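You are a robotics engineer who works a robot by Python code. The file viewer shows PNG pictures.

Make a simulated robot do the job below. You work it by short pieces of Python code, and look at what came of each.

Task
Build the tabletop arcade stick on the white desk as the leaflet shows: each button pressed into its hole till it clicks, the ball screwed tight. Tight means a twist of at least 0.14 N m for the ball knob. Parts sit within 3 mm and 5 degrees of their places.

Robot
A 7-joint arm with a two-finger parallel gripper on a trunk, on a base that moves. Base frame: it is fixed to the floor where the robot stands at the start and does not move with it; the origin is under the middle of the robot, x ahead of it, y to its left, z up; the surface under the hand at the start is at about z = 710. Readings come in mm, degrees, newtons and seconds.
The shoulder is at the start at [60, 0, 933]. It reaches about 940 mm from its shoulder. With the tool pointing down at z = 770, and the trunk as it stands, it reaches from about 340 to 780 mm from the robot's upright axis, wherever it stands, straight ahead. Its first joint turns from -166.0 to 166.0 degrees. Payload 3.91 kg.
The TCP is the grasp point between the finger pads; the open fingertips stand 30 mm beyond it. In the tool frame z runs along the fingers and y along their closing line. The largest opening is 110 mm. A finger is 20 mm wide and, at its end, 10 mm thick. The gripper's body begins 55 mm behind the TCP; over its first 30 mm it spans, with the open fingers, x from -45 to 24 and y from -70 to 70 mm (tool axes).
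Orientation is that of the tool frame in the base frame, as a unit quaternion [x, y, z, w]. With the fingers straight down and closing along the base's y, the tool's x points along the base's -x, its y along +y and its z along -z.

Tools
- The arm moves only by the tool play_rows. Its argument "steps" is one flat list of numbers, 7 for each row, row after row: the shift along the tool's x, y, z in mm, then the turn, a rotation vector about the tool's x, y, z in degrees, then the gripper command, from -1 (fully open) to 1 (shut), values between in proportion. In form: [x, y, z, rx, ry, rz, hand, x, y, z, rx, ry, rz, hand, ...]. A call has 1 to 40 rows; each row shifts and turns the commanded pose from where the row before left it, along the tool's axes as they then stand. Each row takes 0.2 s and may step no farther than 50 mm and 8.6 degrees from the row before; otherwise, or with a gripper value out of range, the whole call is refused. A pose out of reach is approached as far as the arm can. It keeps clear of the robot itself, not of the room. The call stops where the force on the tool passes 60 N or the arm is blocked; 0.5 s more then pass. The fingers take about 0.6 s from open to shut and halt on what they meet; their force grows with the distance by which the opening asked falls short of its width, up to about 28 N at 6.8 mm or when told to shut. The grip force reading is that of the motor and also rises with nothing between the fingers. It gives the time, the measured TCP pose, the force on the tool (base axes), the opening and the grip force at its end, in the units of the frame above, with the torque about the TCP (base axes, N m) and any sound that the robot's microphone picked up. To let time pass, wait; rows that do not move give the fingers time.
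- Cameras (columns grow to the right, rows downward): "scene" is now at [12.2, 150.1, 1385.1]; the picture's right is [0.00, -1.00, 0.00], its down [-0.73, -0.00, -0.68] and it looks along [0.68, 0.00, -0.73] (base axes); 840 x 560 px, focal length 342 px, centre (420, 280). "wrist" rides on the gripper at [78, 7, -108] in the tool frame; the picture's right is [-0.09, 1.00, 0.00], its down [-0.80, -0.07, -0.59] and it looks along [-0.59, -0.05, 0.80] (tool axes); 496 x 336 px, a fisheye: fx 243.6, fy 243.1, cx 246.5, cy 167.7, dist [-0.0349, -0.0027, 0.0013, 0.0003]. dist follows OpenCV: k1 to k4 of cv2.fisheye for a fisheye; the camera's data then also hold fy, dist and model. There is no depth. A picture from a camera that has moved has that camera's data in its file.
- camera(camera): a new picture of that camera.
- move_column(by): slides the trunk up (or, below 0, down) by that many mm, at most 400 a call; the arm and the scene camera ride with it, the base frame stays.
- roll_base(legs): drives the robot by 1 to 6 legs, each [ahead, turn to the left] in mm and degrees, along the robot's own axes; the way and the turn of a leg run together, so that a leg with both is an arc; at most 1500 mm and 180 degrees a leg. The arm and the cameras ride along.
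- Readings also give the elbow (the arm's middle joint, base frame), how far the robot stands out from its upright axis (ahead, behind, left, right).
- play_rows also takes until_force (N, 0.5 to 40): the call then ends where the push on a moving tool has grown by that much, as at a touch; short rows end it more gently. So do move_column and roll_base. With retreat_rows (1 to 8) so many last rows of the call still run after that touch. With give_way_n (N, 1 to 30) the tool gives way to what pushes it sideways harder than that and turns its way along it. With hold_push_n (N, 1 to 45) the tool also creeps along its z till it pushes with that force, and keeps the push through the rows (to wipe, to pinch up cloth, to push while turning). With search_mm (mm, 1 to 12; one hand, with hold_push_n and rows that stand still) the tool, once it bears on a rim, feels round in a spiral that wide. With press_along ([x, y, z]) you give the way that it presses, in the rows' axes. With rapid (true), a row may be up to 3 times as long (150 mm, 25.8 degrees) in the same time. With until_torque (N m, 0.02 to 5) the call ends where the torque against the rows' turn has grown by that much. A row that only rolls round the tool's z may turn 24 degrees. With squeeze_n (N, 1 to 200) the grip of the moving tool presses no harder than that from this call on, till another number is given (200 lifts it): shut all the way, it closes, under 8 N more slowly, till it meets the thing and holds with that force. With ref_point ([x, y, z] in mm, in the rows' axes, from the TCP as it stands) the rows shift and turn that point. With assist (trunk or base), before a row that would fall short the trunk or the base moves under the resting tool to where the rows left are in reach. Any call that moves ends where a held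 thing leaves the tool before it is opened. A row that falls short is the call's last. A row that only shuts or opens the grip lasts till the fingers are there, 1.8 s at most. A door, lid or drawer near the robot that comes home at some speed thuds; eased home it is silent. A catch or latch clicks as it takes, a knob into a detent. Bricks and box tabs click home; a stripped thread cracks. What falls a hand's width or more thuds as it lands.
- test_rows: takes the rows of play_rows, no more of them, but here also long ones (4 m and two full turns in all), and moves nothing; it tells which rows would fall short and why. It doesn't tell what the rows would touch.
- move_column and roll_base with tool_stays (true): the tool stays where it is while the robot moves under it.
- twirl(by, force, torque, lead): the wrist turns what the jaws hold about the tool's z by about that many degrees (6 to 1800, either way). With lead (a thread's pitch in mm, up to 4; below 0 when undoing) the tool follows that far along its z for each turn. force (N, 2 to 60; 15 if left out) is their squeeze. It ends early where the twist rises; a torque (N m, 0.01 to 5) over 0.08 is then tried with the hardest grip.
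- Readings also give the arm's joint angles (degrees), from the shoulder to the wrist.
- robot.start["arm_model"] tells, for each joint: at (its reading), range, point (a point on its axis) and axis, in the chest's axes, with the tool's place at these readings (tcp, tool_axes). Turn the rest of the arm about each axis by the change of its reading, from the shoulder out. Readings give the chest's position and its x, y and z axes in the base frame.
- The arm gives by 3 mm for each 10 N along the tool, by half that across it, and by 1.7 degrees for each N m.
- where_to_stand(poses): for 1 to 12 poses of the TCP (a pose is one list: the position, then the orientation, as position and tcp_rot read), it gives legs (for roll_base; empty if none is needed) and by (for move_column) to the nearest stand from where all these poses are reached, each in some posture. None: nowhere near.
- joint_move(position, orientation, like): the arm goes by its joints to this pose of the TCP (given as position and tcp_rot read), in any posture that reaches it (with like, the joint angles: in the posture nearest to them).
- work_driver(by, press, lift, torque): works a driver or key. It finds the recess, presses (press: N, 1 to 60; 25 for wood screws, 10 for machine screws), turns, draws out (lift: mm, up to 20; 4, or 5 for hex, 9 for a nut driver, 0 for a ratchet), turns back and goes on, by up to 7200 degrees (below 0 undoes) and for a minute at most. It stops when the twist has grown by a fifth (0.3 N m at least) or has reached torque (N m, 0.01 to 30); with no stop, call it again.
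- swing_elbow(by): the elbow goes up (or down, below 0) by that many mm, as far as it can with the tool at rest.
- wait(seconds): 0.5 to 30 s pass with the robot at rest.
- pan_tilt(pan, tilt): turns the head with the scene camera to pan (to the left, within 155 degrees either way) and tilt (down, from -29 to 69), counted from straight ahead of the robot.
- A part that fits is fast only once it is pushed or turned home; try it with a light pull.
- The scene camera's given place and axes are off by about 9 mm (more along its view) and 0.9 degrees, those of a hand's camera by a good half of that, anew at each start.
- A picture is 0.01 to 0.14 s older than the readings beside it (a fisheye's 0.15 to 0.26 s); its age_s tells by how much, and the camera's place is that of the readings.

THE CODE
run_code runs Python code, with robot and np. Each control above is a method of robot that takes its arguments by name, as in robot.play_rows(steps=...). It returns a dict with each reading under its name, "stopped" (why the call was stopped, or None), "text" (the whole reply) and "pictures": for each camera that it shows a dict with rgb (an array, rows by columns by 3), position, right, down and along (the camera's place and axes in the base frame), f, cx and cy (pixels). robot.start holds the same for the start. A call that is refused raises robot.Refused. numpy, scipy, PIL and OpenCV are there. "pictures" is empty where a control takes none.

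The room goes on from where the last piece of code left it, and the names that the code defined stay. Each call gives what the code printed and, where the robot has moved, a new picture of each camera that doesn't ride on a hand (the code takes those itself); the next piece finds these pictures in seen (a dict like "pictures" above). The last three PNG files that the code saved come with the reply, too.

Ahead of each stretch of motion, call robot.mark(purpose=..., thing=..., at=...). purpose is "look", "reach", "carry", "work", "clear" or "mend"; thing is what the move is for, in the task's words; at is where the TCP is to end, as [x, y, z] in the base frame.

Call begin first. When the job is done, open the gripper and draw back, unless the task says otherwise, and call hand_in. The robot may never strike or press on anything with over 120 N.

Request:
begin()

```text
The code runs in /workdir/runs/start0.
time_s: 0.0
position: [428.1, -168.3, 1029.5]
tcp_rot: [0.0, 1.0, 0.0, 0.001]
ft_force: [-0.6, 0.0, 0.3]
torque: [-0.01, -0.01, -0.05]
width: 110.0
grasp_force: 0.0
joint angles: [18.1, 3.6, -6.8, 105.1, 0.4, 71.3, -25.0]
elbow: [116.2, -22.9, 1311.6]
trunk travel left (down, up): [-378.0, 232.0]
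robot x, y, heading: [2.4, -2.3, 0.1]
stands out: [480.0, 250.0, 258.0, 258.0]
chest position: [0.4, -1.1, 933.4]
chest axes: [[1.0, 0.0, 0.0], [0.0, 1.0, 0.0], [0.0, 0.0, 1.0]]
head pan, tilt: [0.0, 46.8]
at 0 s; pictures: scene
```

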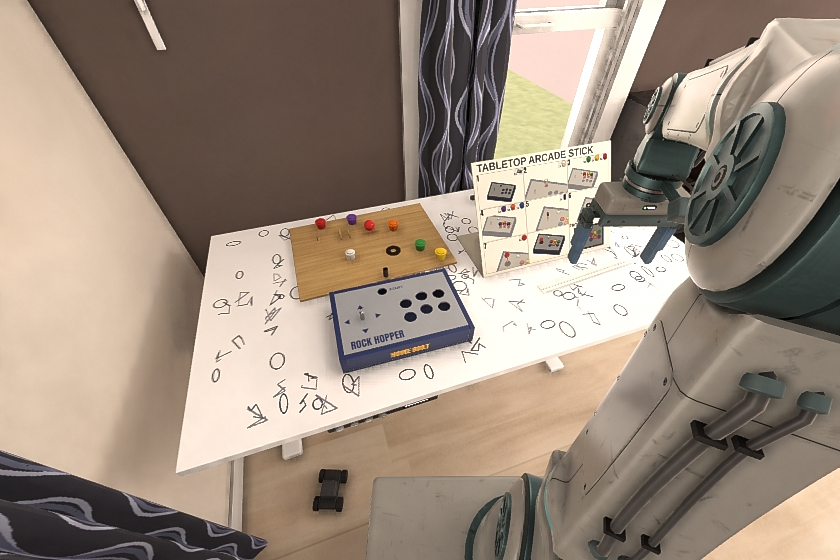

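```python
import cv2, json
from PIL import Image
print({k:v for k,v in robot.start.items() if k not in('pictures',)})
s=robot.camera(camera='scene'); w=robot.camera(camera='wrist')
S0=s['pictures']['scene']; W0=w['pictures']['wrist']
print({k:v for k,v in S0.items() if k!='rgb'})
print({k:v for k,v in W0.items() if k!='rgb'})
def crop(p,x0,y0,x1,y1,k,name):
    im=p['rgb'] if isinstance(p,dict) else p
    Image.fromarray(np.asarray(im)[y0:y1,x0:x1].astype(np.uint8)).resize((int((x1-x0)*k),int((y1-y0)*k)),Image.BICUBIC).save(name)
crop(S0,460,130,630,290,6,'a.png'); crop(S0,280,190,490,380,5,'b.png'); crop(W0,0,0,496,336,2.5,'c.png')
```

```text
{'stopped': None, 'text': 'time_s: 0.0\nposition: [428.1, -168.3, 1029.5]\ntcp_rot: [0.0, 1.0, 0.0, 0.001]\nft_force: [-0.6, 0.0, 0.3]\ntorque: [-0.01, -0.01, -0.05]\nwidth: 110.0\ngrasp_force: 0.0\njoint angles: [18.1, 3.6, -6.8, 105.1, 0.4, 71.3, -25.0]\nelbow: [116.2, -22.9, 1311.6]\ntrunk travel left (down, up): [-378.0, 232.0]\nrobot x, y, heading: [2.4, -2.3, 0.1]\nstands out: [480.0, 250.0, 258.0, 258.0]\nchest position: [0.4, -1.1, 933.4]\nchest axes: [[1.0, 0.0, 0.0], [0.0, 1.0, 0.0], [0.0, 0.0, 1.0]]\nhead pan, tilt: [0.0, 46.8]', 'time_s': 0.0, 'position': [428.1, -168.3, 1029.5], 'tcp_rot': [0.0, 1.0, 0.0, 0.001], 'ft_force': [-0.6, 0.0, 0.3], 'torque': [-0.01, -0.01, -0.05], 'width': 110.0, 'grasp_force': 0.0, 'joint angles': [18.1, 3.6, -6.8, 105.1, 0.4, 71.3, -25.0], 'elbow': [116.2, -22.9, 1311.6], 'trunk travel left (down, up)': [-378.0, 232.0], 'robot x, y, heading': [2.4, -2.3, 0.1], 'stands out': [480.0, 250.0, 258.0, 258.0], 'chest position': [0.4, -1.1, 933.4], 'chest axes': [[1.0, 0.0, 0.0], [0.0, 1.0, 0.0], [0.0, 0.0, 1.0]], 'head pan, tilt': [0.0, 46.8], 'arm_model': {'at': [18.1, 3.62, -6.76, 105.06, 0.45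, 71.34, -24.98], 'range': [[-164.0, 164.0], [-84.0, 118.0], [-147.0, 147.0], [2.0, 147.0], [-164.0, 164.0], [-115.0, 115.0], [-172.0, 172.0]], 'point': [[60.0, 0.0, -159.9], [60.0, 0.0, 0.1], [66.8, -2.3, 113.8], [117.0, -23.4, 376.9], [224.3, -73.0, 376.9], [428.7, -168.3, 300.8], [428.7, -168.3, 230.8]], 'axis': [[0.0, 0.0, -1.0], [0.3107, 0.9505, 0.0], [0.06, -0.0197, 0.998], [0.4202, 0.9074, -0.0074], [0.8588, -0.4002, -0.3199], [0.4225, 0.9064, 0.0], [0.0, 0.0, -1.0]], 'slides': [False, False, False, False, False, False, False], 'tcp': [428.7, -168.3, 95.8], 'tool_axes': [[-1.0, 0.0001, 0.0], [0.0001, 1.0, 0.0], [0.0, 0.0, -1.0]]}}
{'position': array([  12.2,  150.1, 1385.1]), 'right': array([ 7.e-04, -1.e+00,  0.e+00]), 'down': array([-7.289e-01, -5.000e-04, -6.846e-01]), 'along': array([ 6.846e-01,  5.000e-04, -7.289e-01]), 'f': 341.8, 'cx': 420.0, 'cy': 280.0, 'age_s': 0.054}
{'position': array([ 351.2, -161.3, 1137.3]), 'right': array([0.0881, 0.9961, 0.0013]), 'down': array([ 0.8011, -0.0716,  0.5942]), 'along': array([ 0.592 , -0.0513, -0.8043]), 'f': 243.6, 'cx': 246.5, 'cy': 167.7, 'fy': 243.1, 'dist': array([-0.0349, -0.0027,  0.0013,  0.0003]), 'model': 'fisheye', 'age_s': 0.177}
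at 0 s; pictures: a.png, b.png, c.png
```

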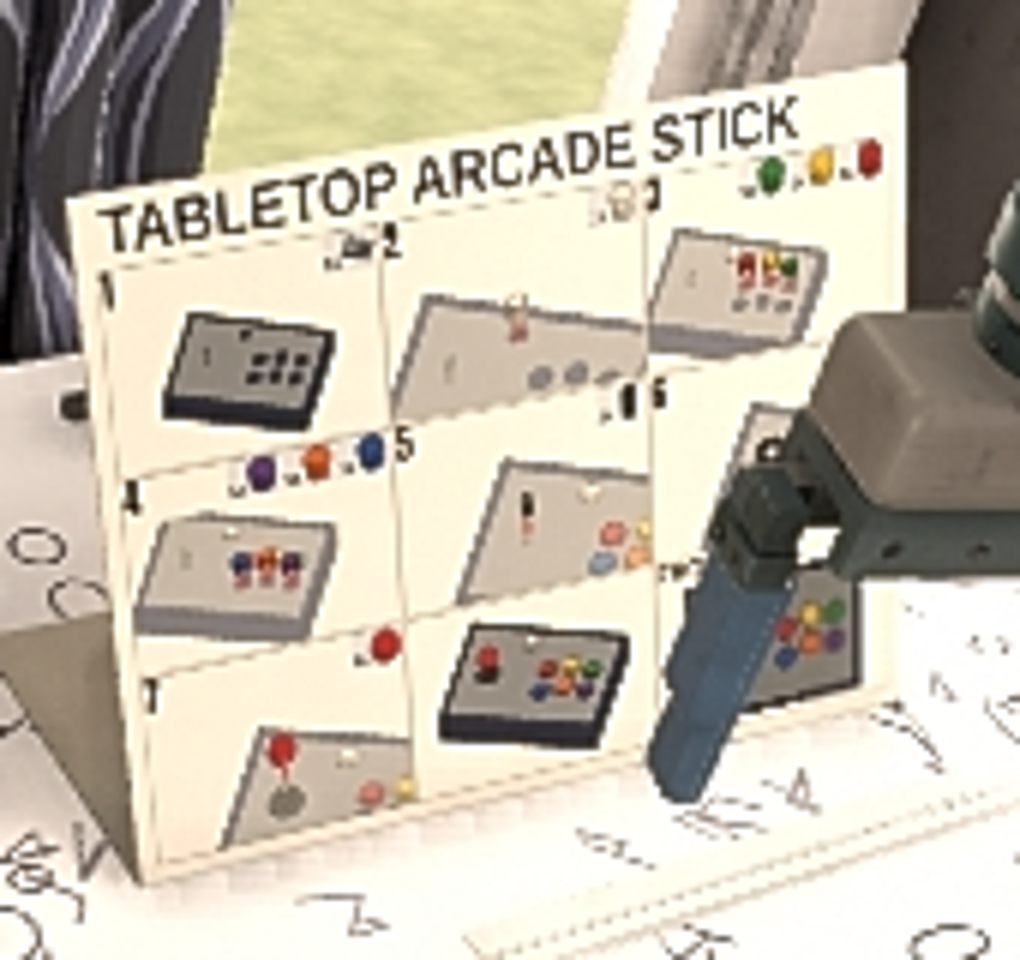

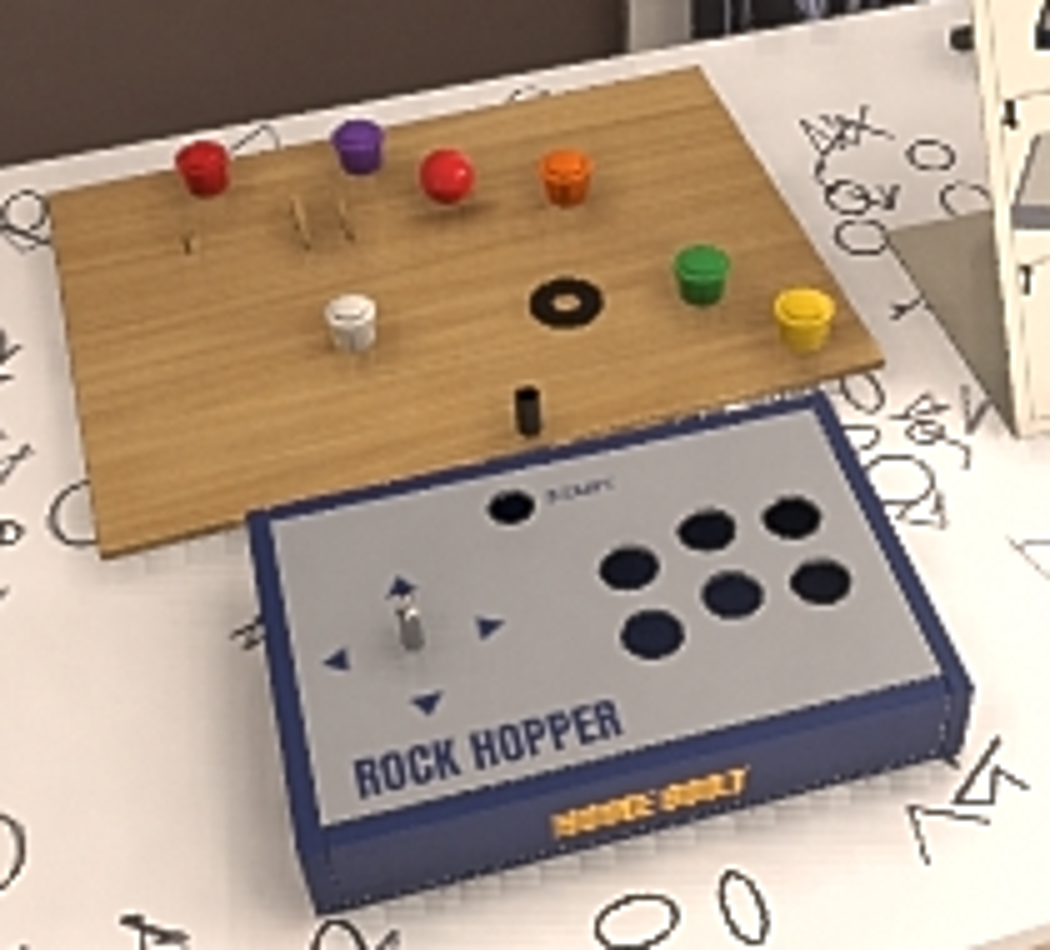

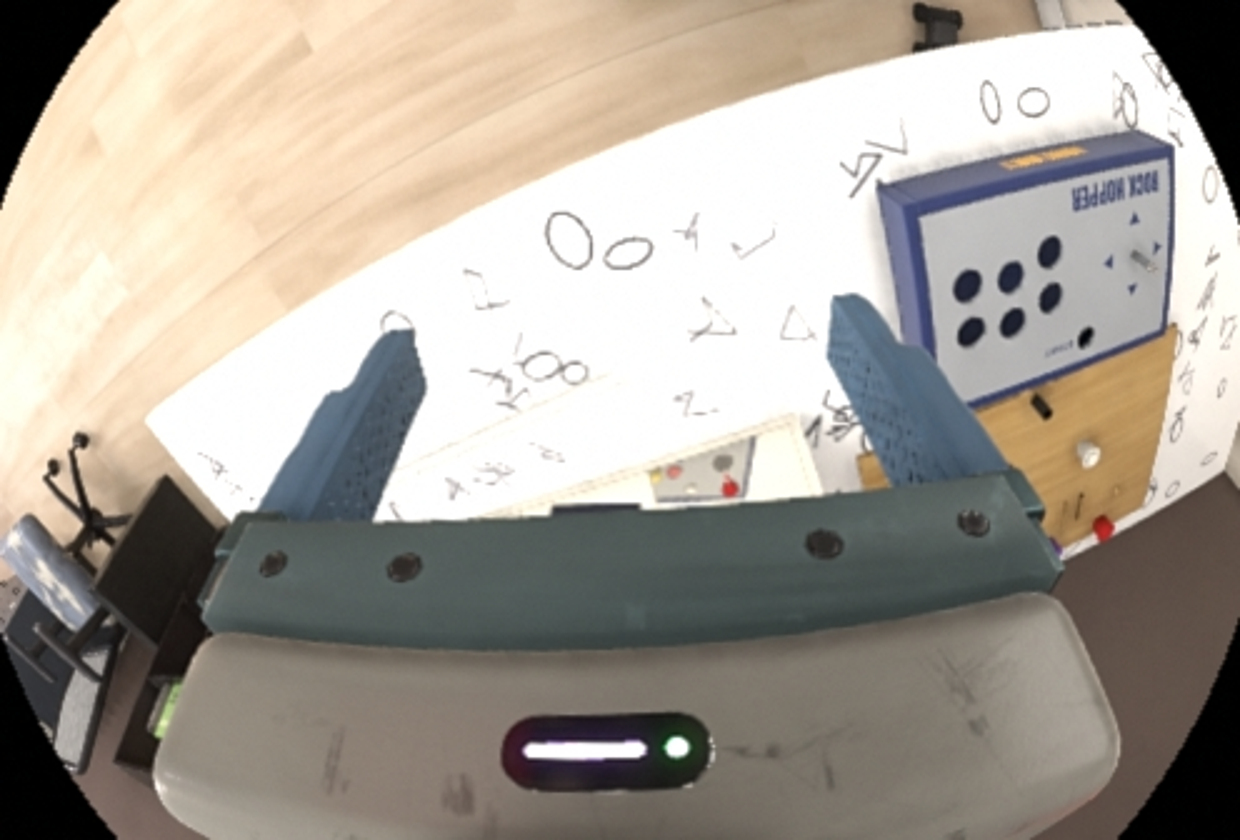

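```python
def pic(cam,n=1):
    ps=[robot.camera(camera=cam)['pictures'][cam] for i in range(n)]
    p=dict(ps[-1]); p['rgb']=np.mean([q['rgb'].astype(float) for q in ps],0).round().astype(np.uint8)
    return p
S0=pic('scene',4)
crop(S0,160,130,700,480,2.6,'a.png'); crop(S0,290,195,400,275,11,'b.png'); crop(S0,420,170,520,290,9,'c.png')
```

```text
at 0 s; pictures: a.png, b.png, c.png
```

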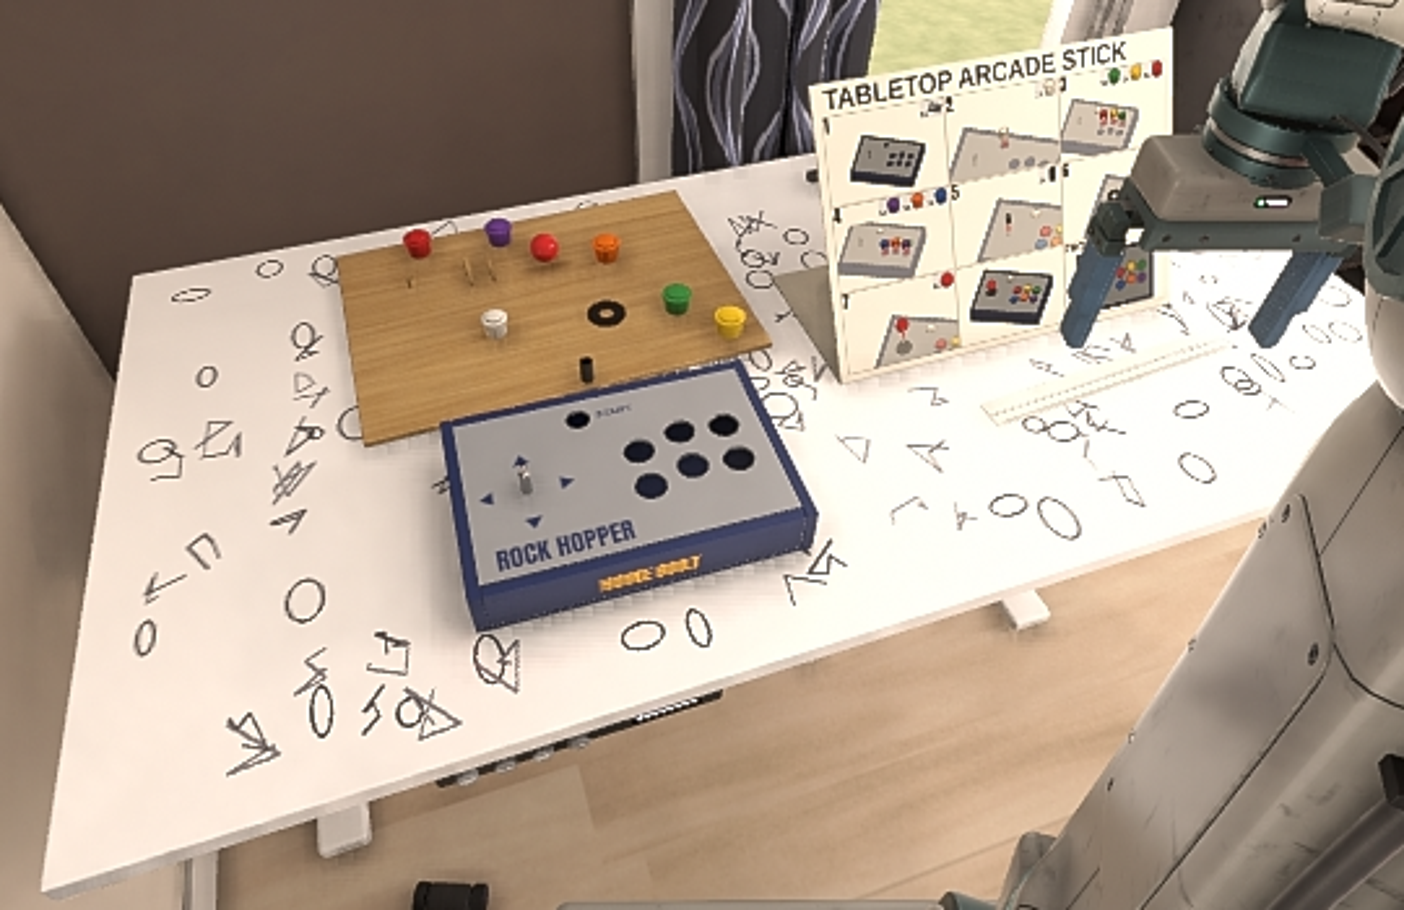

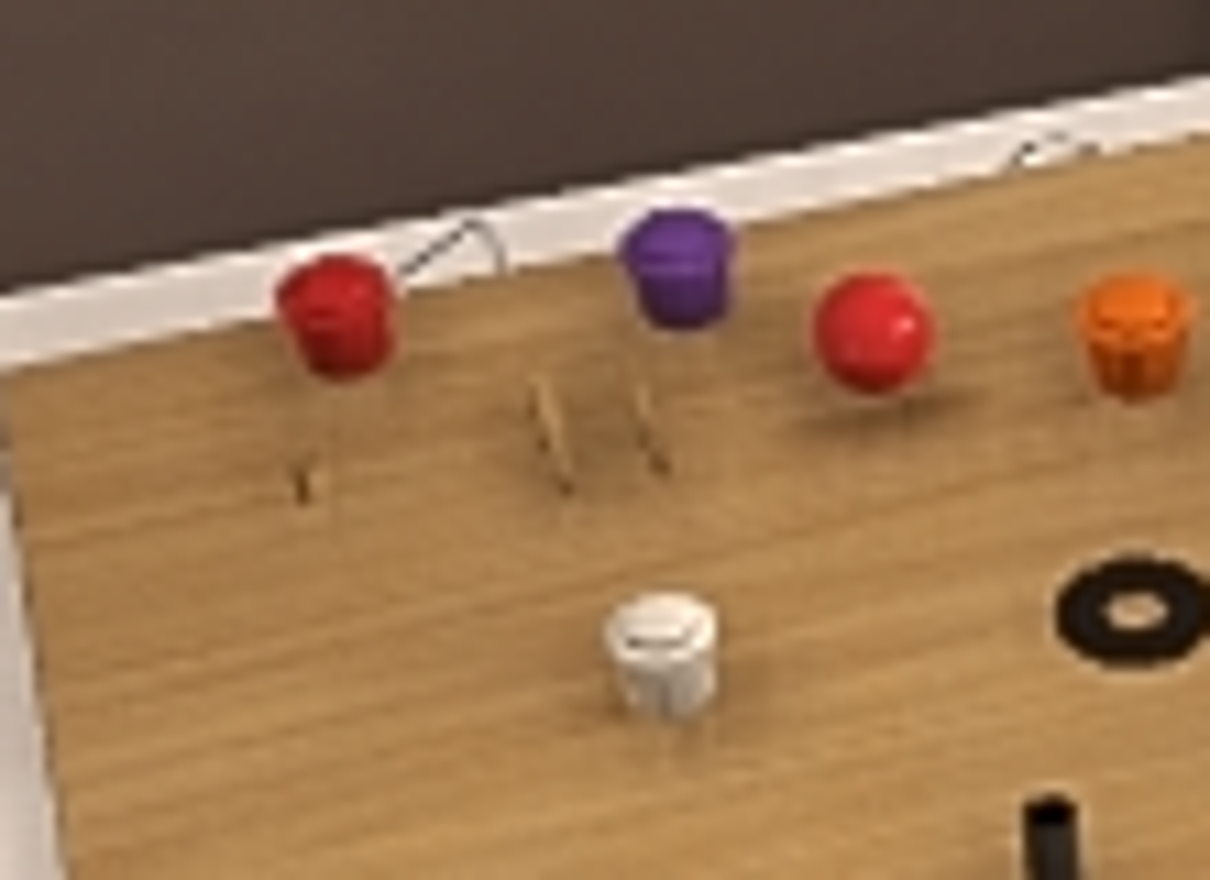

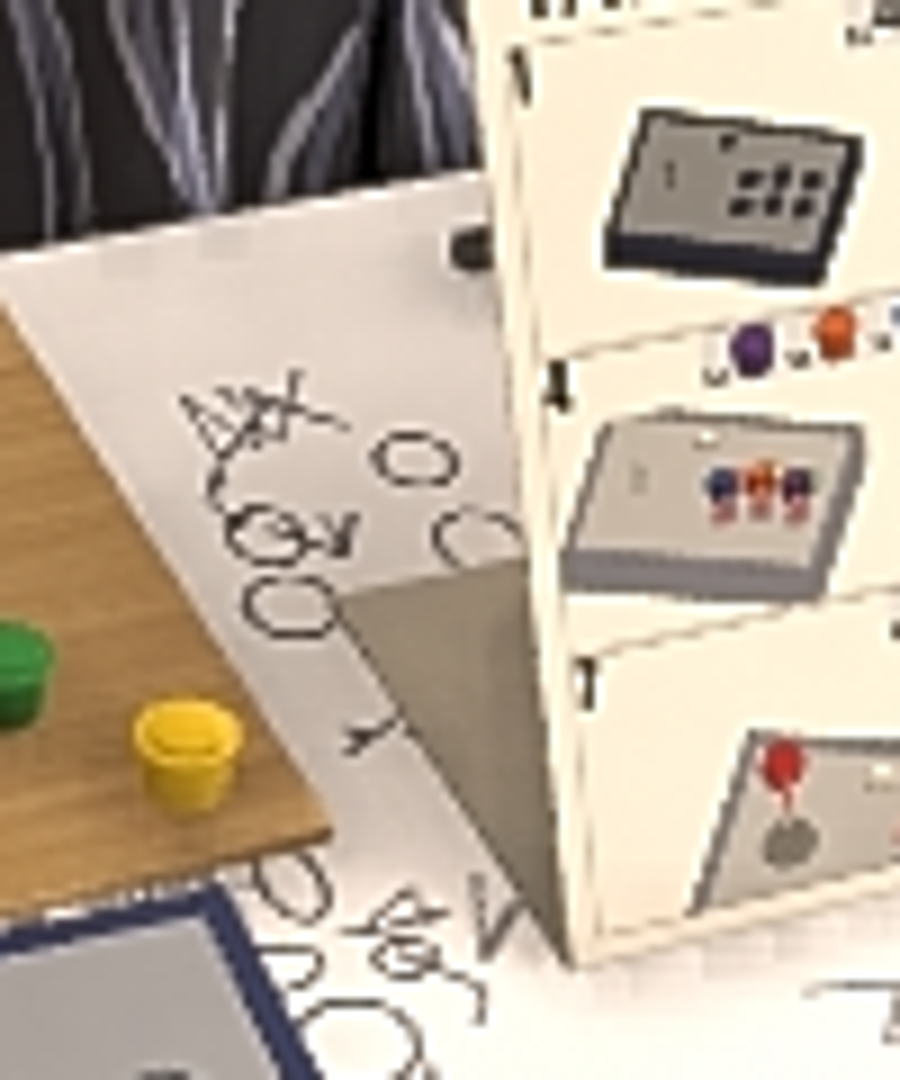

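```python
from scipy.spatial.transform import Rotation as Rot
def ray(p,u,v):
    if p.get('model')=='fisheye':
        x=(u-p['cx'])/p['f']; y=(v-p['cy'])/p['fy']; td=np.hypot(x,y); th=td
        k=p['dist']
        for i in range(20):
            th=td/(1+k[0]*th**2+k[1]*th**4+k[2]*th**6+k[3]*th**8)
        s=np.sin(th)/max(td,1e-9); d=np.array([x*s,y*s,np.cos(th)])
    else:
        d=np.array([(u-p['cx'])/p['f'],(v-p['cy'])/p['f'],1.]); d/=np.linalg.norm(d)
    return np.array(p['position'],float), d[0]*np.array(p['right'])+d[1]*np.array(p['down'])+d[2]*np.array(p['along'])
def onz(p,u,v,z):
    o,d=ray(p,u,v); return o+d*(z-o[2])/d[2]
def proj(p,X):
    X=np.asarray(X,float); D=X-np.array(p['position'])
    x=D@np.array(p['right']); y=D@np.array(p['down']); z=D@np.array(p['along'])
    if p.get('model')=='fisheye':
        r=np.hypot(x,y); th=np.arctan2(r,z); k=p['dist']
        td=th*(1+k[0]*th**2+k[1]*th**4+k[2]*th**6+k[3]*th**8); s=td/np.maximum(r,1e-9)
        return np.stack([p['cx']+p['f']*x*s,p['cy']+p['fy']*y*s],-1)
    return np.stack([p['cx']+p['f']*x/z,p['cy']+p['f']*y/z],-1)
def tri(obs):
    A=np.zeros((3,3)); b=np.zeros(3); rs=[ray(*o) for o in obs]
    for o,d in rs:
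        M=np.eye(3)-np.outer(d,d); A+=M; b+=M@o
    X=np.linalg.solve(A,b)
    return X,[float(np.linalg.norm(np.cross(X-o,d))) for o,d in rs]
np.set_printoptions(precision=1,suppress=True)
def sb(x,y): return (280+x/5-.5,190+y/5-.5)
def wb(x,y): return (x/2.5-.5,y/2.5-.5)
for n,a,b in [('start',(511,507),(1086,338)),('TL',(629,568),(1050,297)),('TM',(706,530),(1012,322)),('TR',(792,517),(971,331)),('BL',(652,634),(1049,251)),('BM',(732,594),(1010,277)),('BR',(820,581),(967,286)),('white',(351,312),(1090,457)),('sleeve',(527,410),(1042,405)),('red',(203,165),(1103,527))]:
    print(n,tri([(S0,*sb(*a)),(W0,*wb(*b))]))
for n,uv in dict(d1=(177,471),d2=(211,236),d3=(470,190),d4=(640,329),leafL=(484,277),leafR=(610,245),mat1=(300,300),mat2=(457,262),mat3=(420,203),mat4=(290,228),dark=(472,198),con1=(343,372),con2=(472,341)).items(): print(n,onz(S0,*uv,710))
for n,uv in dict(red=(203,165),purple=(358,140),ball=(446,177),orange=(565,170),green=(702,265),yellow=(804,308),white=(351,312),washer=(566,302),sleeve=(527,395),rails=(325,220),peg=(190,243)).items(): print(n,onz(S0,*sb(*uv),740))
W0=pic('wrist',4); crop(W0,330,30,496,240,6,'a.png')
```

```text
start (array([574.7, 246.2, 752.2]), [3.9055801471309373, 3.9056425637643875])
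TL (array([535.9, 186.6, 750.6]), [2.9612278164862222, 2.9613091059873216])
TM (array([560.6, 149.5, 749.6]), [2.8310105233343137, 2.831122398629541])
TR (array([568.6, 107. , 750. ]), [2.642248126529931, 2.6423890279850006])
BL (array([494.9, 174.5, 750.9]), [1.9535204685718832, 1.953613688910945])
BM (array([519.9, 137.2, 749.6]), [2.2555632725606247, 2.2556811507687593])
BR (array([528.8,  95.1, 748.8]), [2.4721916000277275, 2.4723288789024123])
white (array([748.3, 353.5, 726.9]), [5.1831821476866455, 5.183259639922399])
sleeve (array([674.9, 247.6, 718.2]), [3.18957690355457, 3.1896790973674416])
red (array([895.3, 469.3, 720.6]), [5.642504181562734, 5.642581910042251])
d1 [180.3 582.1 710. ]
d2 [831.9 794.9 710. ]
d3 [1090.9  -29.1  710. ]
d4 [ 486.1 -375.   710. ]
leafL [657.6 -24.3 710. ]
leafR [ 790.6 -419.   710. ]
mat1 [575.6 458.7 710. ]
mat2 [716.7  45.1 710. ]
mat3 [1009.3  150.8  710. ]
mat4 [871.5 561.7 710. ]
dark [1039.9  -31.1  710. ]
con1 [373.2 316.9 710. ]
con2 [452.1  29.7 710. ]
red [860.5 457.9 740. ]
purple [886.  366.1 740. ]
ball [848.6 307.2 740. ]
orange [855.6 235.  740. ]
green [766.6 150.9 740. ]
yellow [729.6  93.5 740. ]
white [726.1 347.9 740. ]
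washer [734.6 227.7 740. ]
sleeve [660.2 244.4 740. ]
rails [807.3 374.8 740. ]
peg [786.1 450.6 740. ]
at 0 s; pictures: a.png
```

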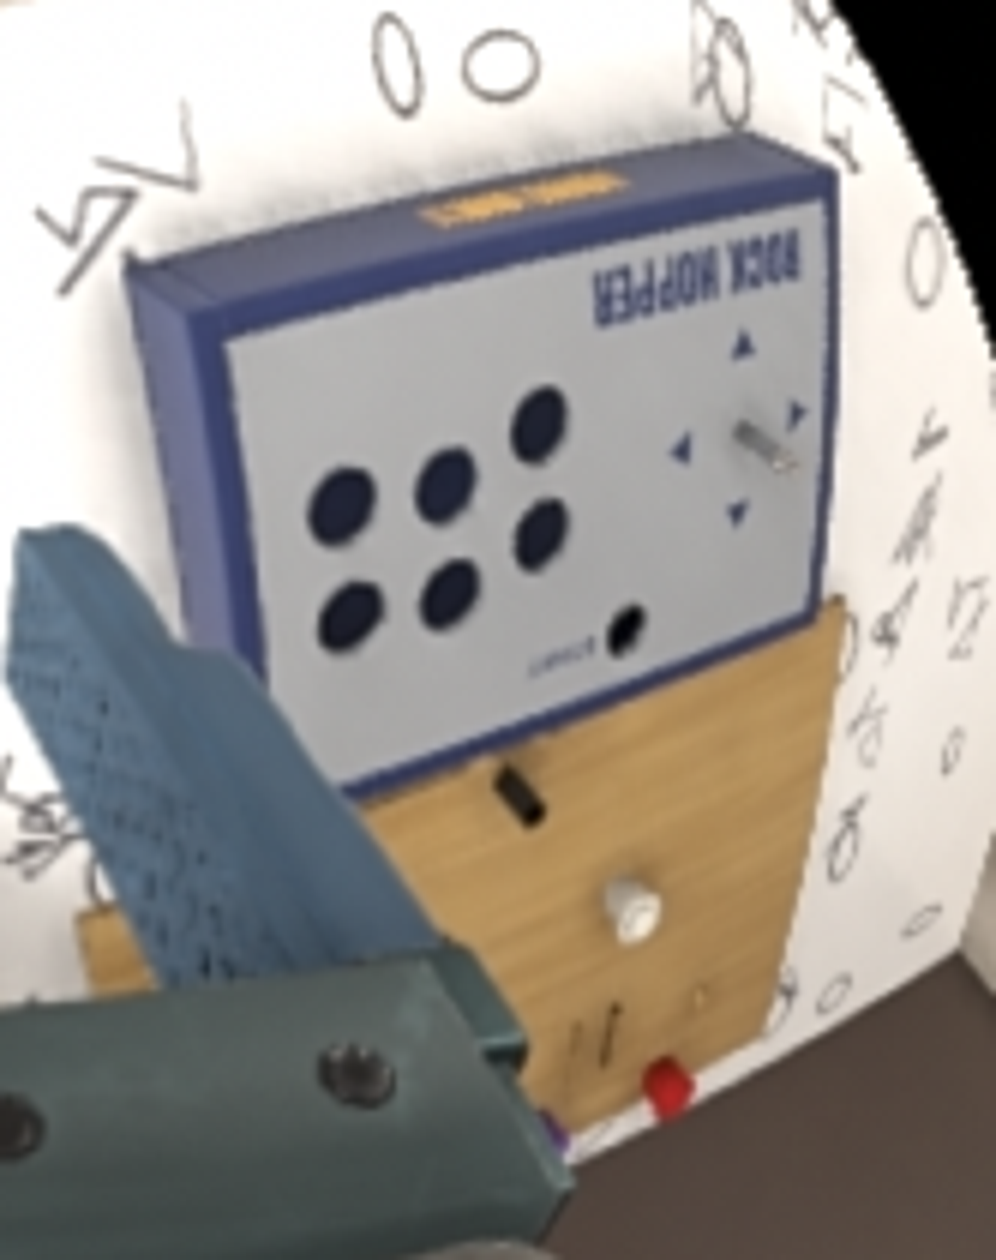

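```python
robot.mark(purpose='look',thing='floor in front of the white desk, and the blue button',at=[428,-168,1029])
r=robot.pan_tilt(pan=0,tilt=69)
print(r['text'])
S1=pic('scene',3); crop(S1,0,0,840,560,1.7,'a.png')
print({k:v for k,v in S1.items() if k!='rgb'})
```

```text
time_s: 1.3
position: [428.1, -168.4, 1029.5]
tcp_rot: [0.0, 1.0, 0.0, 0.001]
ft_force: [-0.6, -0.3, 0.1]
torque: [0.04, 0.03, 0.01]
width: 110.0
grasp_force: 0.0
joint angles: [18.1, 3.6, -6.8, 105.1, 0.4, 71.3, -25.0]
elbow: [116.2, -22.9, 1311.6]
trunk travel left (down, up): [-378.0, 232.0]
robot x, y, heading: [2.4, -2.3, 0.1]
stands out: [480.0, 250.0, 258.0, 258.0]
chest position: [0.4, -1.1, 933.4]
chest axes: [[1.0, 0.0, 0.0], [0.0, 1.0, 0.0], [0.0, 0.0, 1.0]]
head pan, tilt: [0.0, 68.8]
{'position': array([ -15.9,  150.1, 1356.1]), 'right': array([ 0., -1.,  0.]), 'down': array([-0.9, -0. , -0.4]), 'along': array([ 0.4,  0. , -0.9]), 'f': 341.8, 'cx': 420.0, 'cy': 280.0, 'age_s': 0.041}
at 1 s; pictures: scene, a.png
```

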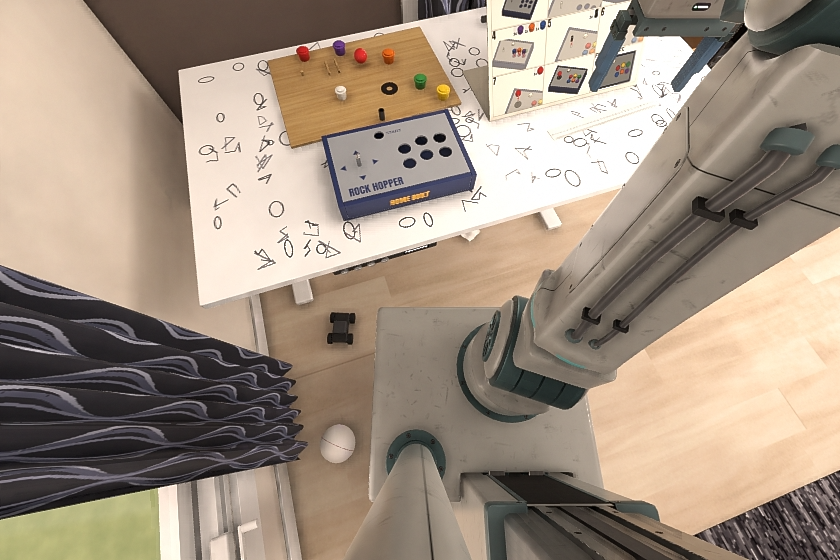

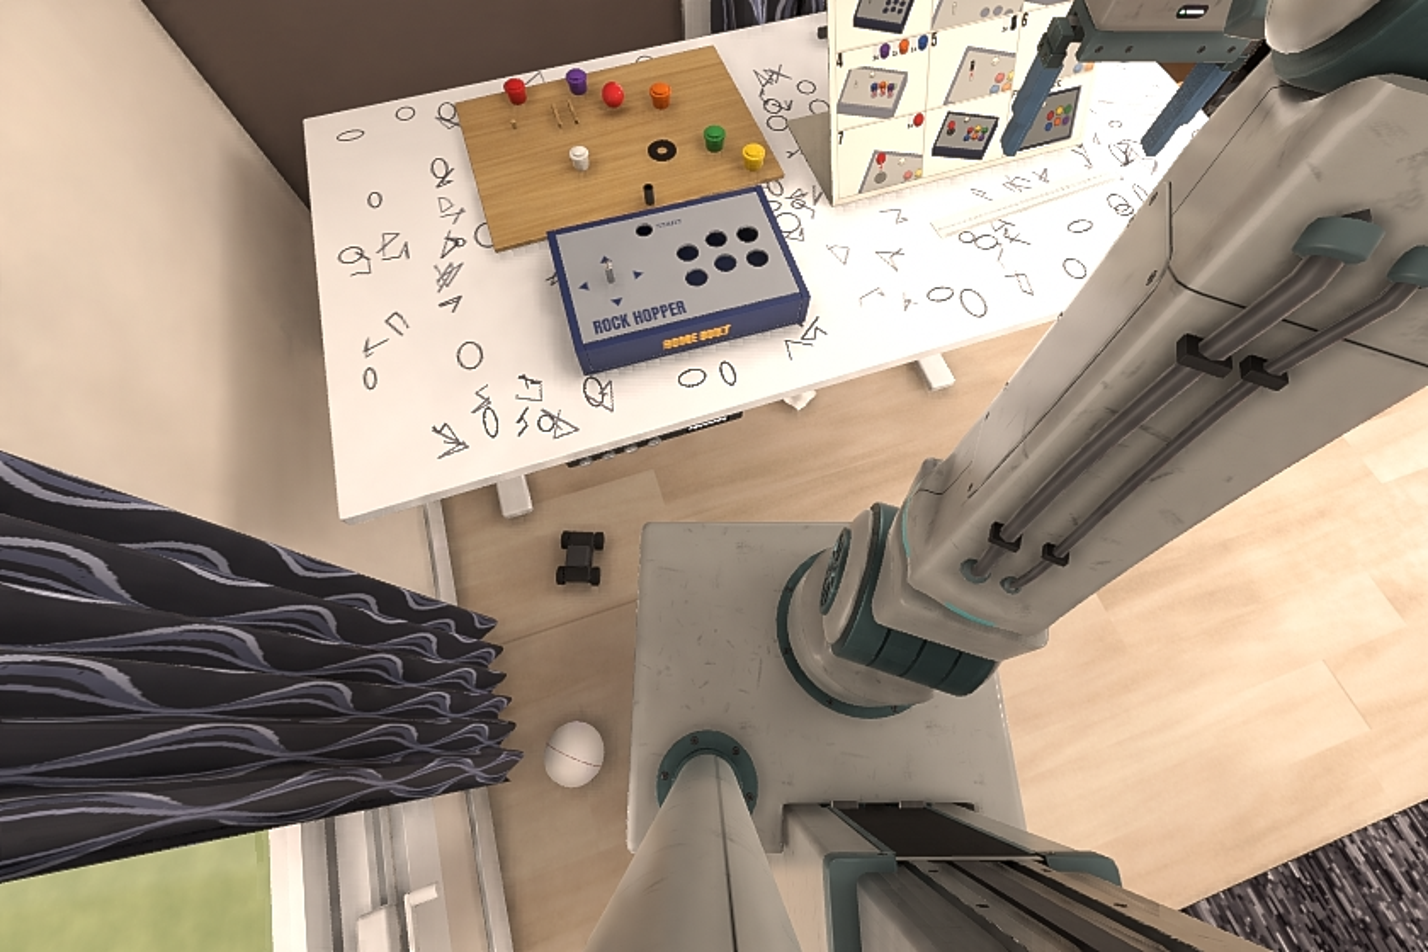

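```python
for n,uv,z in [('footL',(303,303),20),('footR',(553,228),20),('car1',(354,313),30),('car2',(352,344),30),('ball',(338,443),50),('paper',(470,238),20),('blk1',(335,274),100),('blk2',(436,244),100),('blk1',(335,274),0),('blk2',(436,244),0),('blk1',(335,274),400),('blk2',(436,244),400),('plat',(378,307),773),('plat2',(369,500),773),('plat3',(603,484),773),('d1',(200,305),710),('d2',(622,187),710),('curt',(305,443),20)]:
    print(n,onz(S1,*uv,z))
def Rdown(yaw):  # yaw: heading of tool's -x in base frame
    return Rot.from_euler('z',yaw,degrees=True)*Rot.from_quat([0,1,0,0])
q=list(Rdown(17).as_quat())
P=[[860,458,760],[886,366,760],[495,174,790],[529,95,790],[480,290,800],[730,93,760]]
print(robot.where_to_stand(poses=[p+q for p in P])['text'])
crop(S1,280,190,600,350,4,'a.png')
```

```text
footL [401.3 628.4  20. ]
footR [ 751.4 -442.1   20. ]
car1 [356.4 415.   30. ]
car2 [232.1 414.   30. ]
ball [-114.1  433.6   50. ]
paper [701.  -69.6  20. ]
blk1 [496.7 487.7 100. ]
blk2 [630.2  84.7 100. ]
blk1 [537.5 514.6   0. ]
blk2 [681.6  79.5   0. ]
blk1 [374.3 407.1 400. ]
blk2 [475.9 100.3 400. ]
plat [158.9 224.8 773. ]
plat2 [-135.3  224.6  773. ]
plat3 [-114.6 -121.9  773. ]
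d1 [181.6 584.  710. ]
d2 [ 461.2 -307.5  710. ]
curt [-116.4  556.8   20. ]
legs: [[0.0, 14.0], [309.2, 0.0], [0.0, -14.0]]
by: -200.0
at 1 s; pictures: scene, a.png
```

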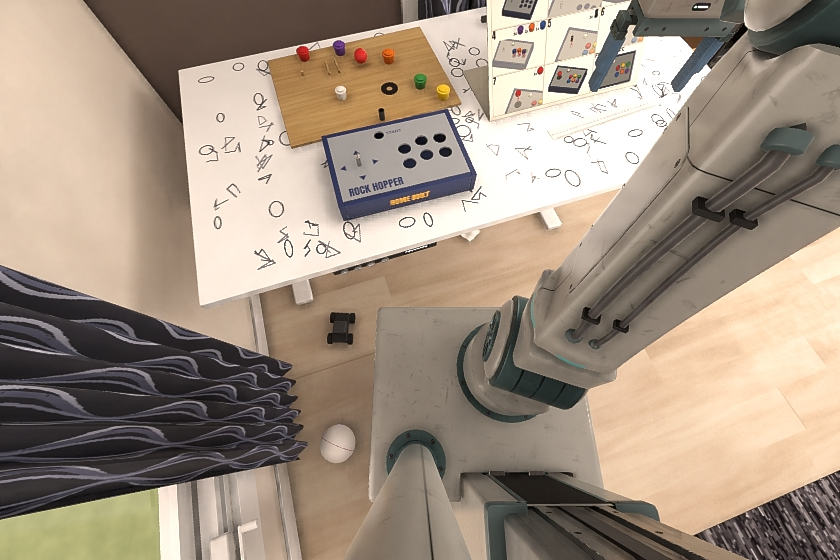

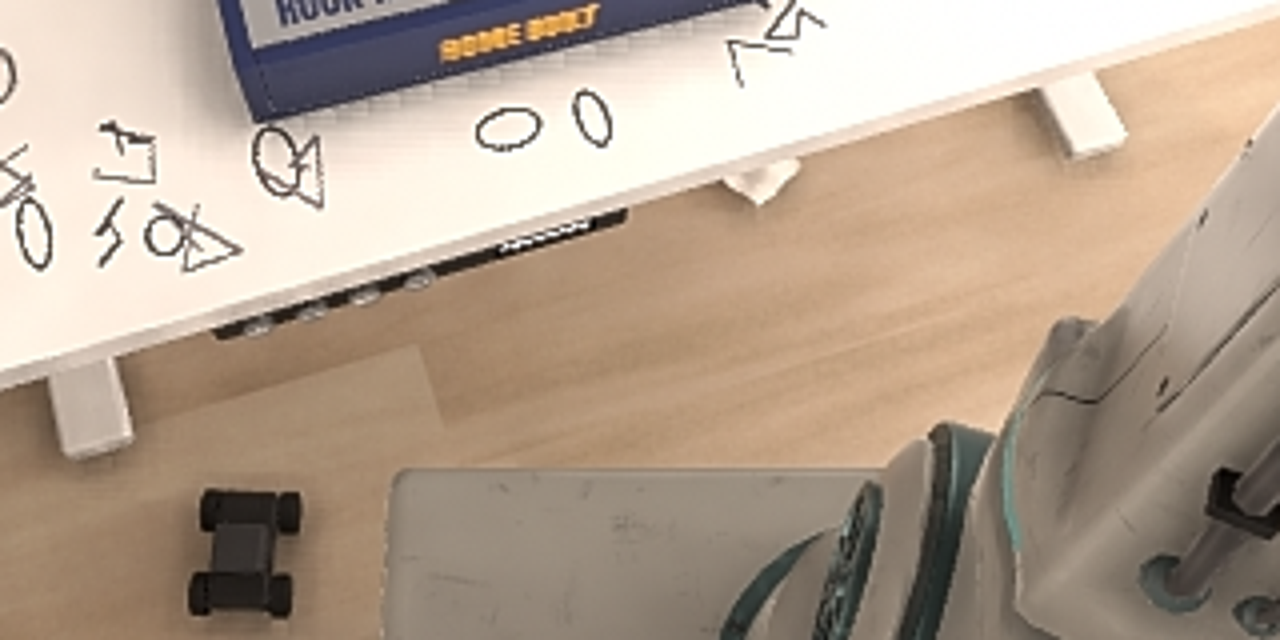

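```python
robot.mark(purpose='reach',thing='white button (stand at the white desk)',at=[655,46,1149])
r=robot.move_column(by=120); print(r['stopped'],r['time_s'],r['position'])
r=robot.roll_base(legs=[[60,28],[145,-10]]); print(r['text'])
S2=pic('scene',4); W2=pic('wrist',4)
crop(S2,200,0,700,300,2.8,'a.png'); crop(W2,0,0,496,336,2.5,'c.png')
```

```text
None 3.3 [428.9, -168.6, 1147.7]
time_s: 6.3
position: [651.9, 44.4, 1148.6]
tcp_rot: [-0.157, 0.988, 0.001, 0.0]
ft_force: [-0.3, -0.5, 0.3]
torque: [0.02, 0.02, 0.02]
width: 110.0
grasp_force: 0.1
joint angles: [17.9, 3.6, -6.9, 105.1, 0.5, 71.4, -24.9]
elbow: [309.0, 85.3, 1428.5]
trunk travel left (down, up): [-498.0, 112.0]
robot x, y, heading: [190.5, 73.0, 18.1]
stands out: [481.0, 257.0, 258.0, 258.0]
chest position: [192.1, 71.0, 1053.9]
chest axes: [[0.951, 0.3091, -0.0003], [-0.3091, 0.951, 0.0], [0.0003, 0.0001, 1.0]]
head pan, tilt: [0.0, 68.8]
at 6 s; pictures: scene, a.png, c.png
```

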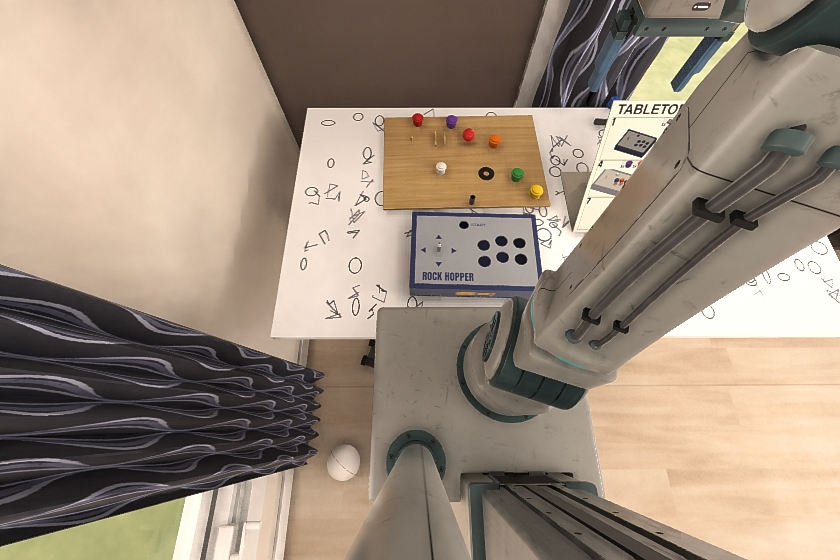

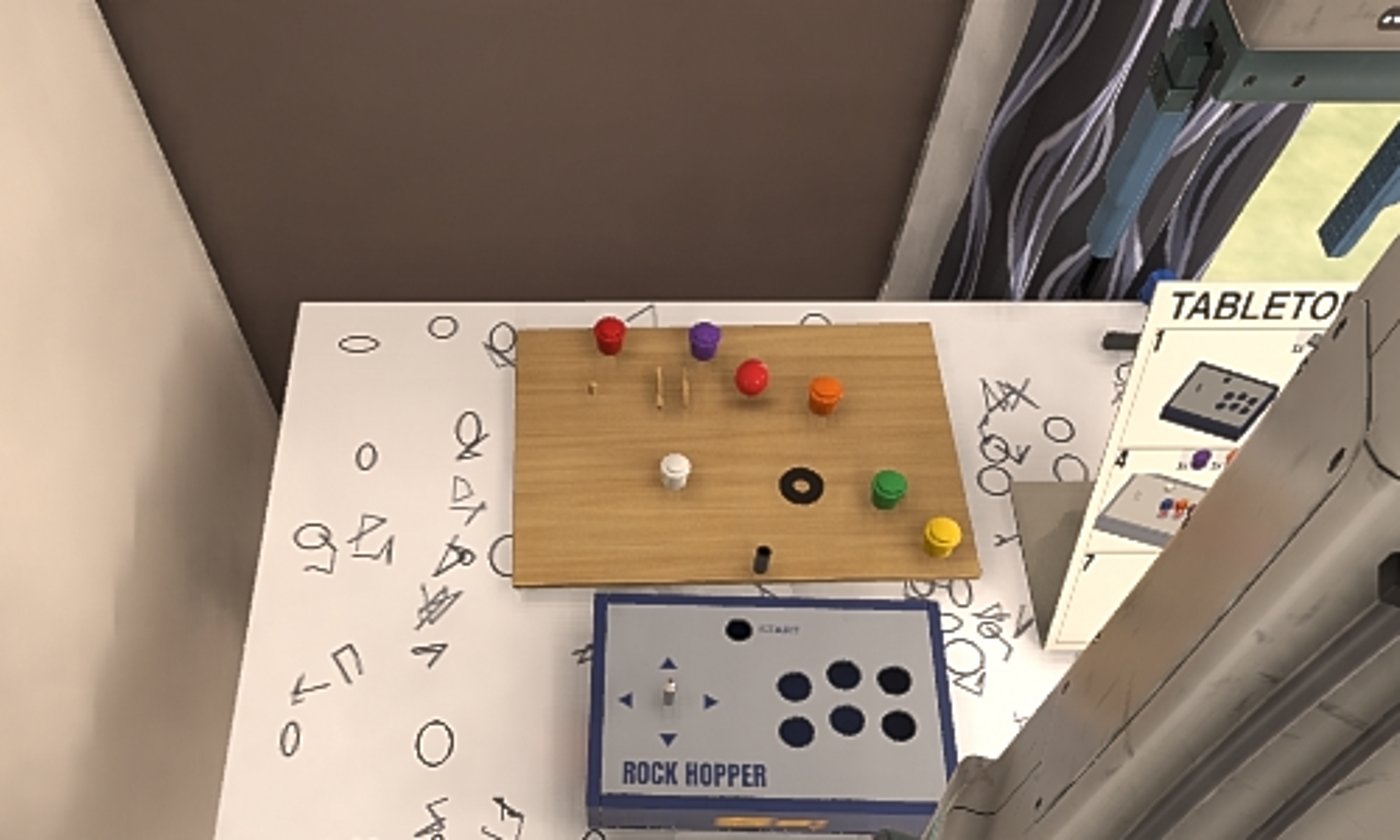

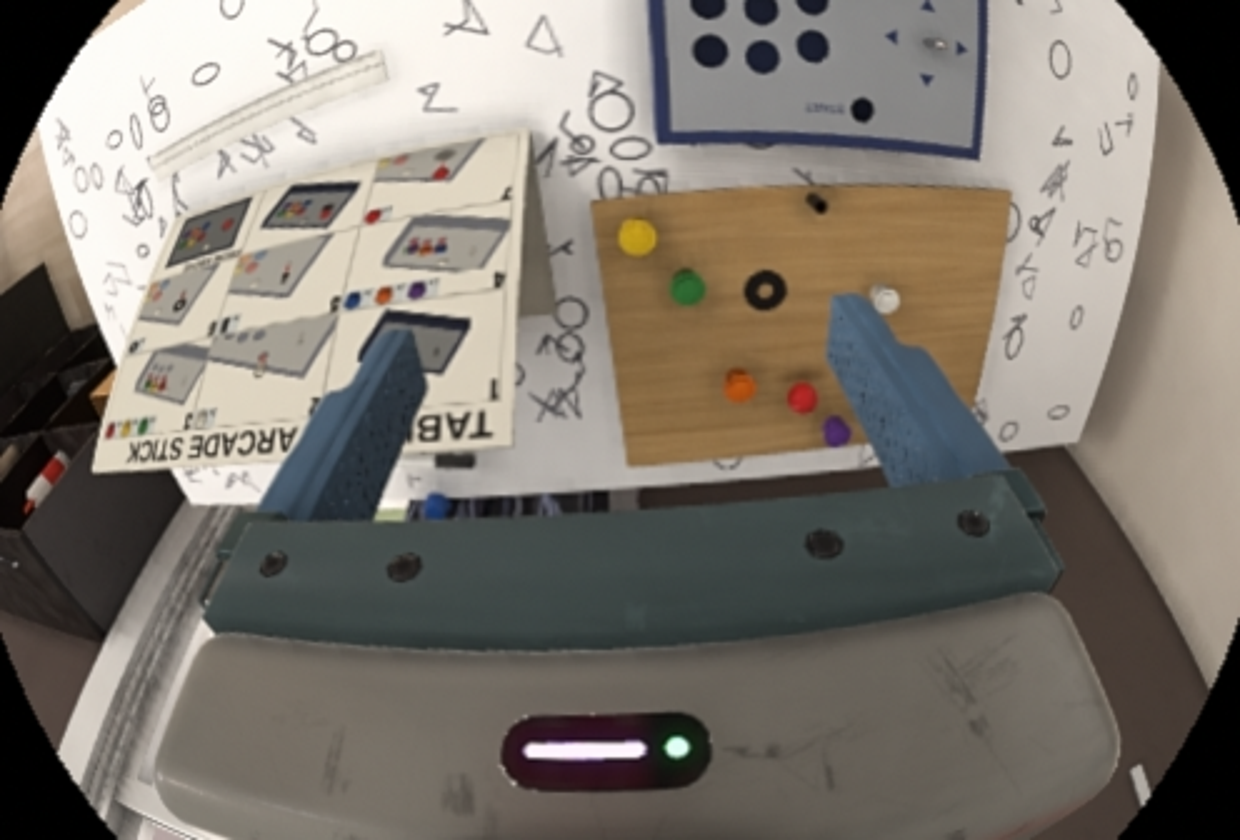

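```python
crop(S2,580,80,650,140,14,'a.png'); crop(W2,140,165,220,220,14,'b.png')
Image.fromarray(W2['rgb'][45:195,30:220]).rotate(180).resize((190*7,150*7),Image.BICUBIC).save('c.png')
def s2(x,y): return (200+x/2.8-.5,y/2.8-.5)
print('blue',tri([(S2,*s2(1158,287)),(W2,*wb(436,506))]))
print('dark',tri([(S2,*s2(1104,341)),(W2,*wb(474,460))]))
for n,a,b in [('purple',(705,340),(836,431)),('ball',(752,378),(803,398)),('orange',(825,395),(740,386)),('green',(888,489),(688,287)),('yellow',(941,537),(637,237)),('washer',(801,486),(765,290)),('white',(675,471),(885,299)),('sleeve',(762,560),(817,203)),('start',(738,630),(862,110)),('TR',(893,680),(710,50)),('deskFL',(301,303),(1078,441)),('matFR',(930,323),(627,465)),('leafTL',(1157,282),(513,445)),('leafBL',(1046,648),(528,130))]:
    print(n,tri([(S2,*s2(*a)),(W2,*wb(*b))]))
```

```text
blue (array([1213.9,  -93.7,  654.3]), [1.2199205195478864, 1.221012772212028])
dark (array([1110.4,  -44.5,  656.2]), [1.6180032531839719, 1.6191578594337455])
purple (array([921.9, 371.2, 708.7]), [3.404691476230715, 3.4063640131788913])
ball (array([887.9, 311. , 708.3]), [3.4796499561721914, 3.4811764936267773])
orange (array([890.5, 234.4, 707.3]), [3.6971229112995827, 3.698398761373869])
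green (array([793.9, 147.2, 706.1]), [1.8709606323244277, 1.872865443803516])
yellow (array([755.9,  86.3, 703.6]), [1.4615436461288627, 1.4636485913633726])
washer (array([782.5, 229.2, 691.9]), [1.5117699907488937, 1.514646684076138])
white (array([746.5, 351.7, 712. ]), [2.91363298187382, 2.9155501401142514])
sleeve (array([674.1, 243.2, 708.3]), [1.5052749304633366, 1.508189081610788])
start (array([571.4, 241.9, 743.7]), [0.11078801565467561, 0.14142606761179696])
TR (array([564.8, 101.6, 743.6]), [0.9699575165138108, 0.9729844824445661])
deskFL (array([855.7, 811.7, 691.3]), [4.918899059555135, 4.920638637677353])
matFR (array([1053.3,  148.1,  677.4]), [2.516976397520947, 2.5183426186723117])
leafTL (array([831.9,  15.2, 947. ]), [0.2465616898813863, 0.2486988919724291])
leafBL (array([677.3, -35.1, 685.6]), [0.3577753778030933, 0.36387217437543223])
at 6 s; pictures: a.png, b.png, c.png
```

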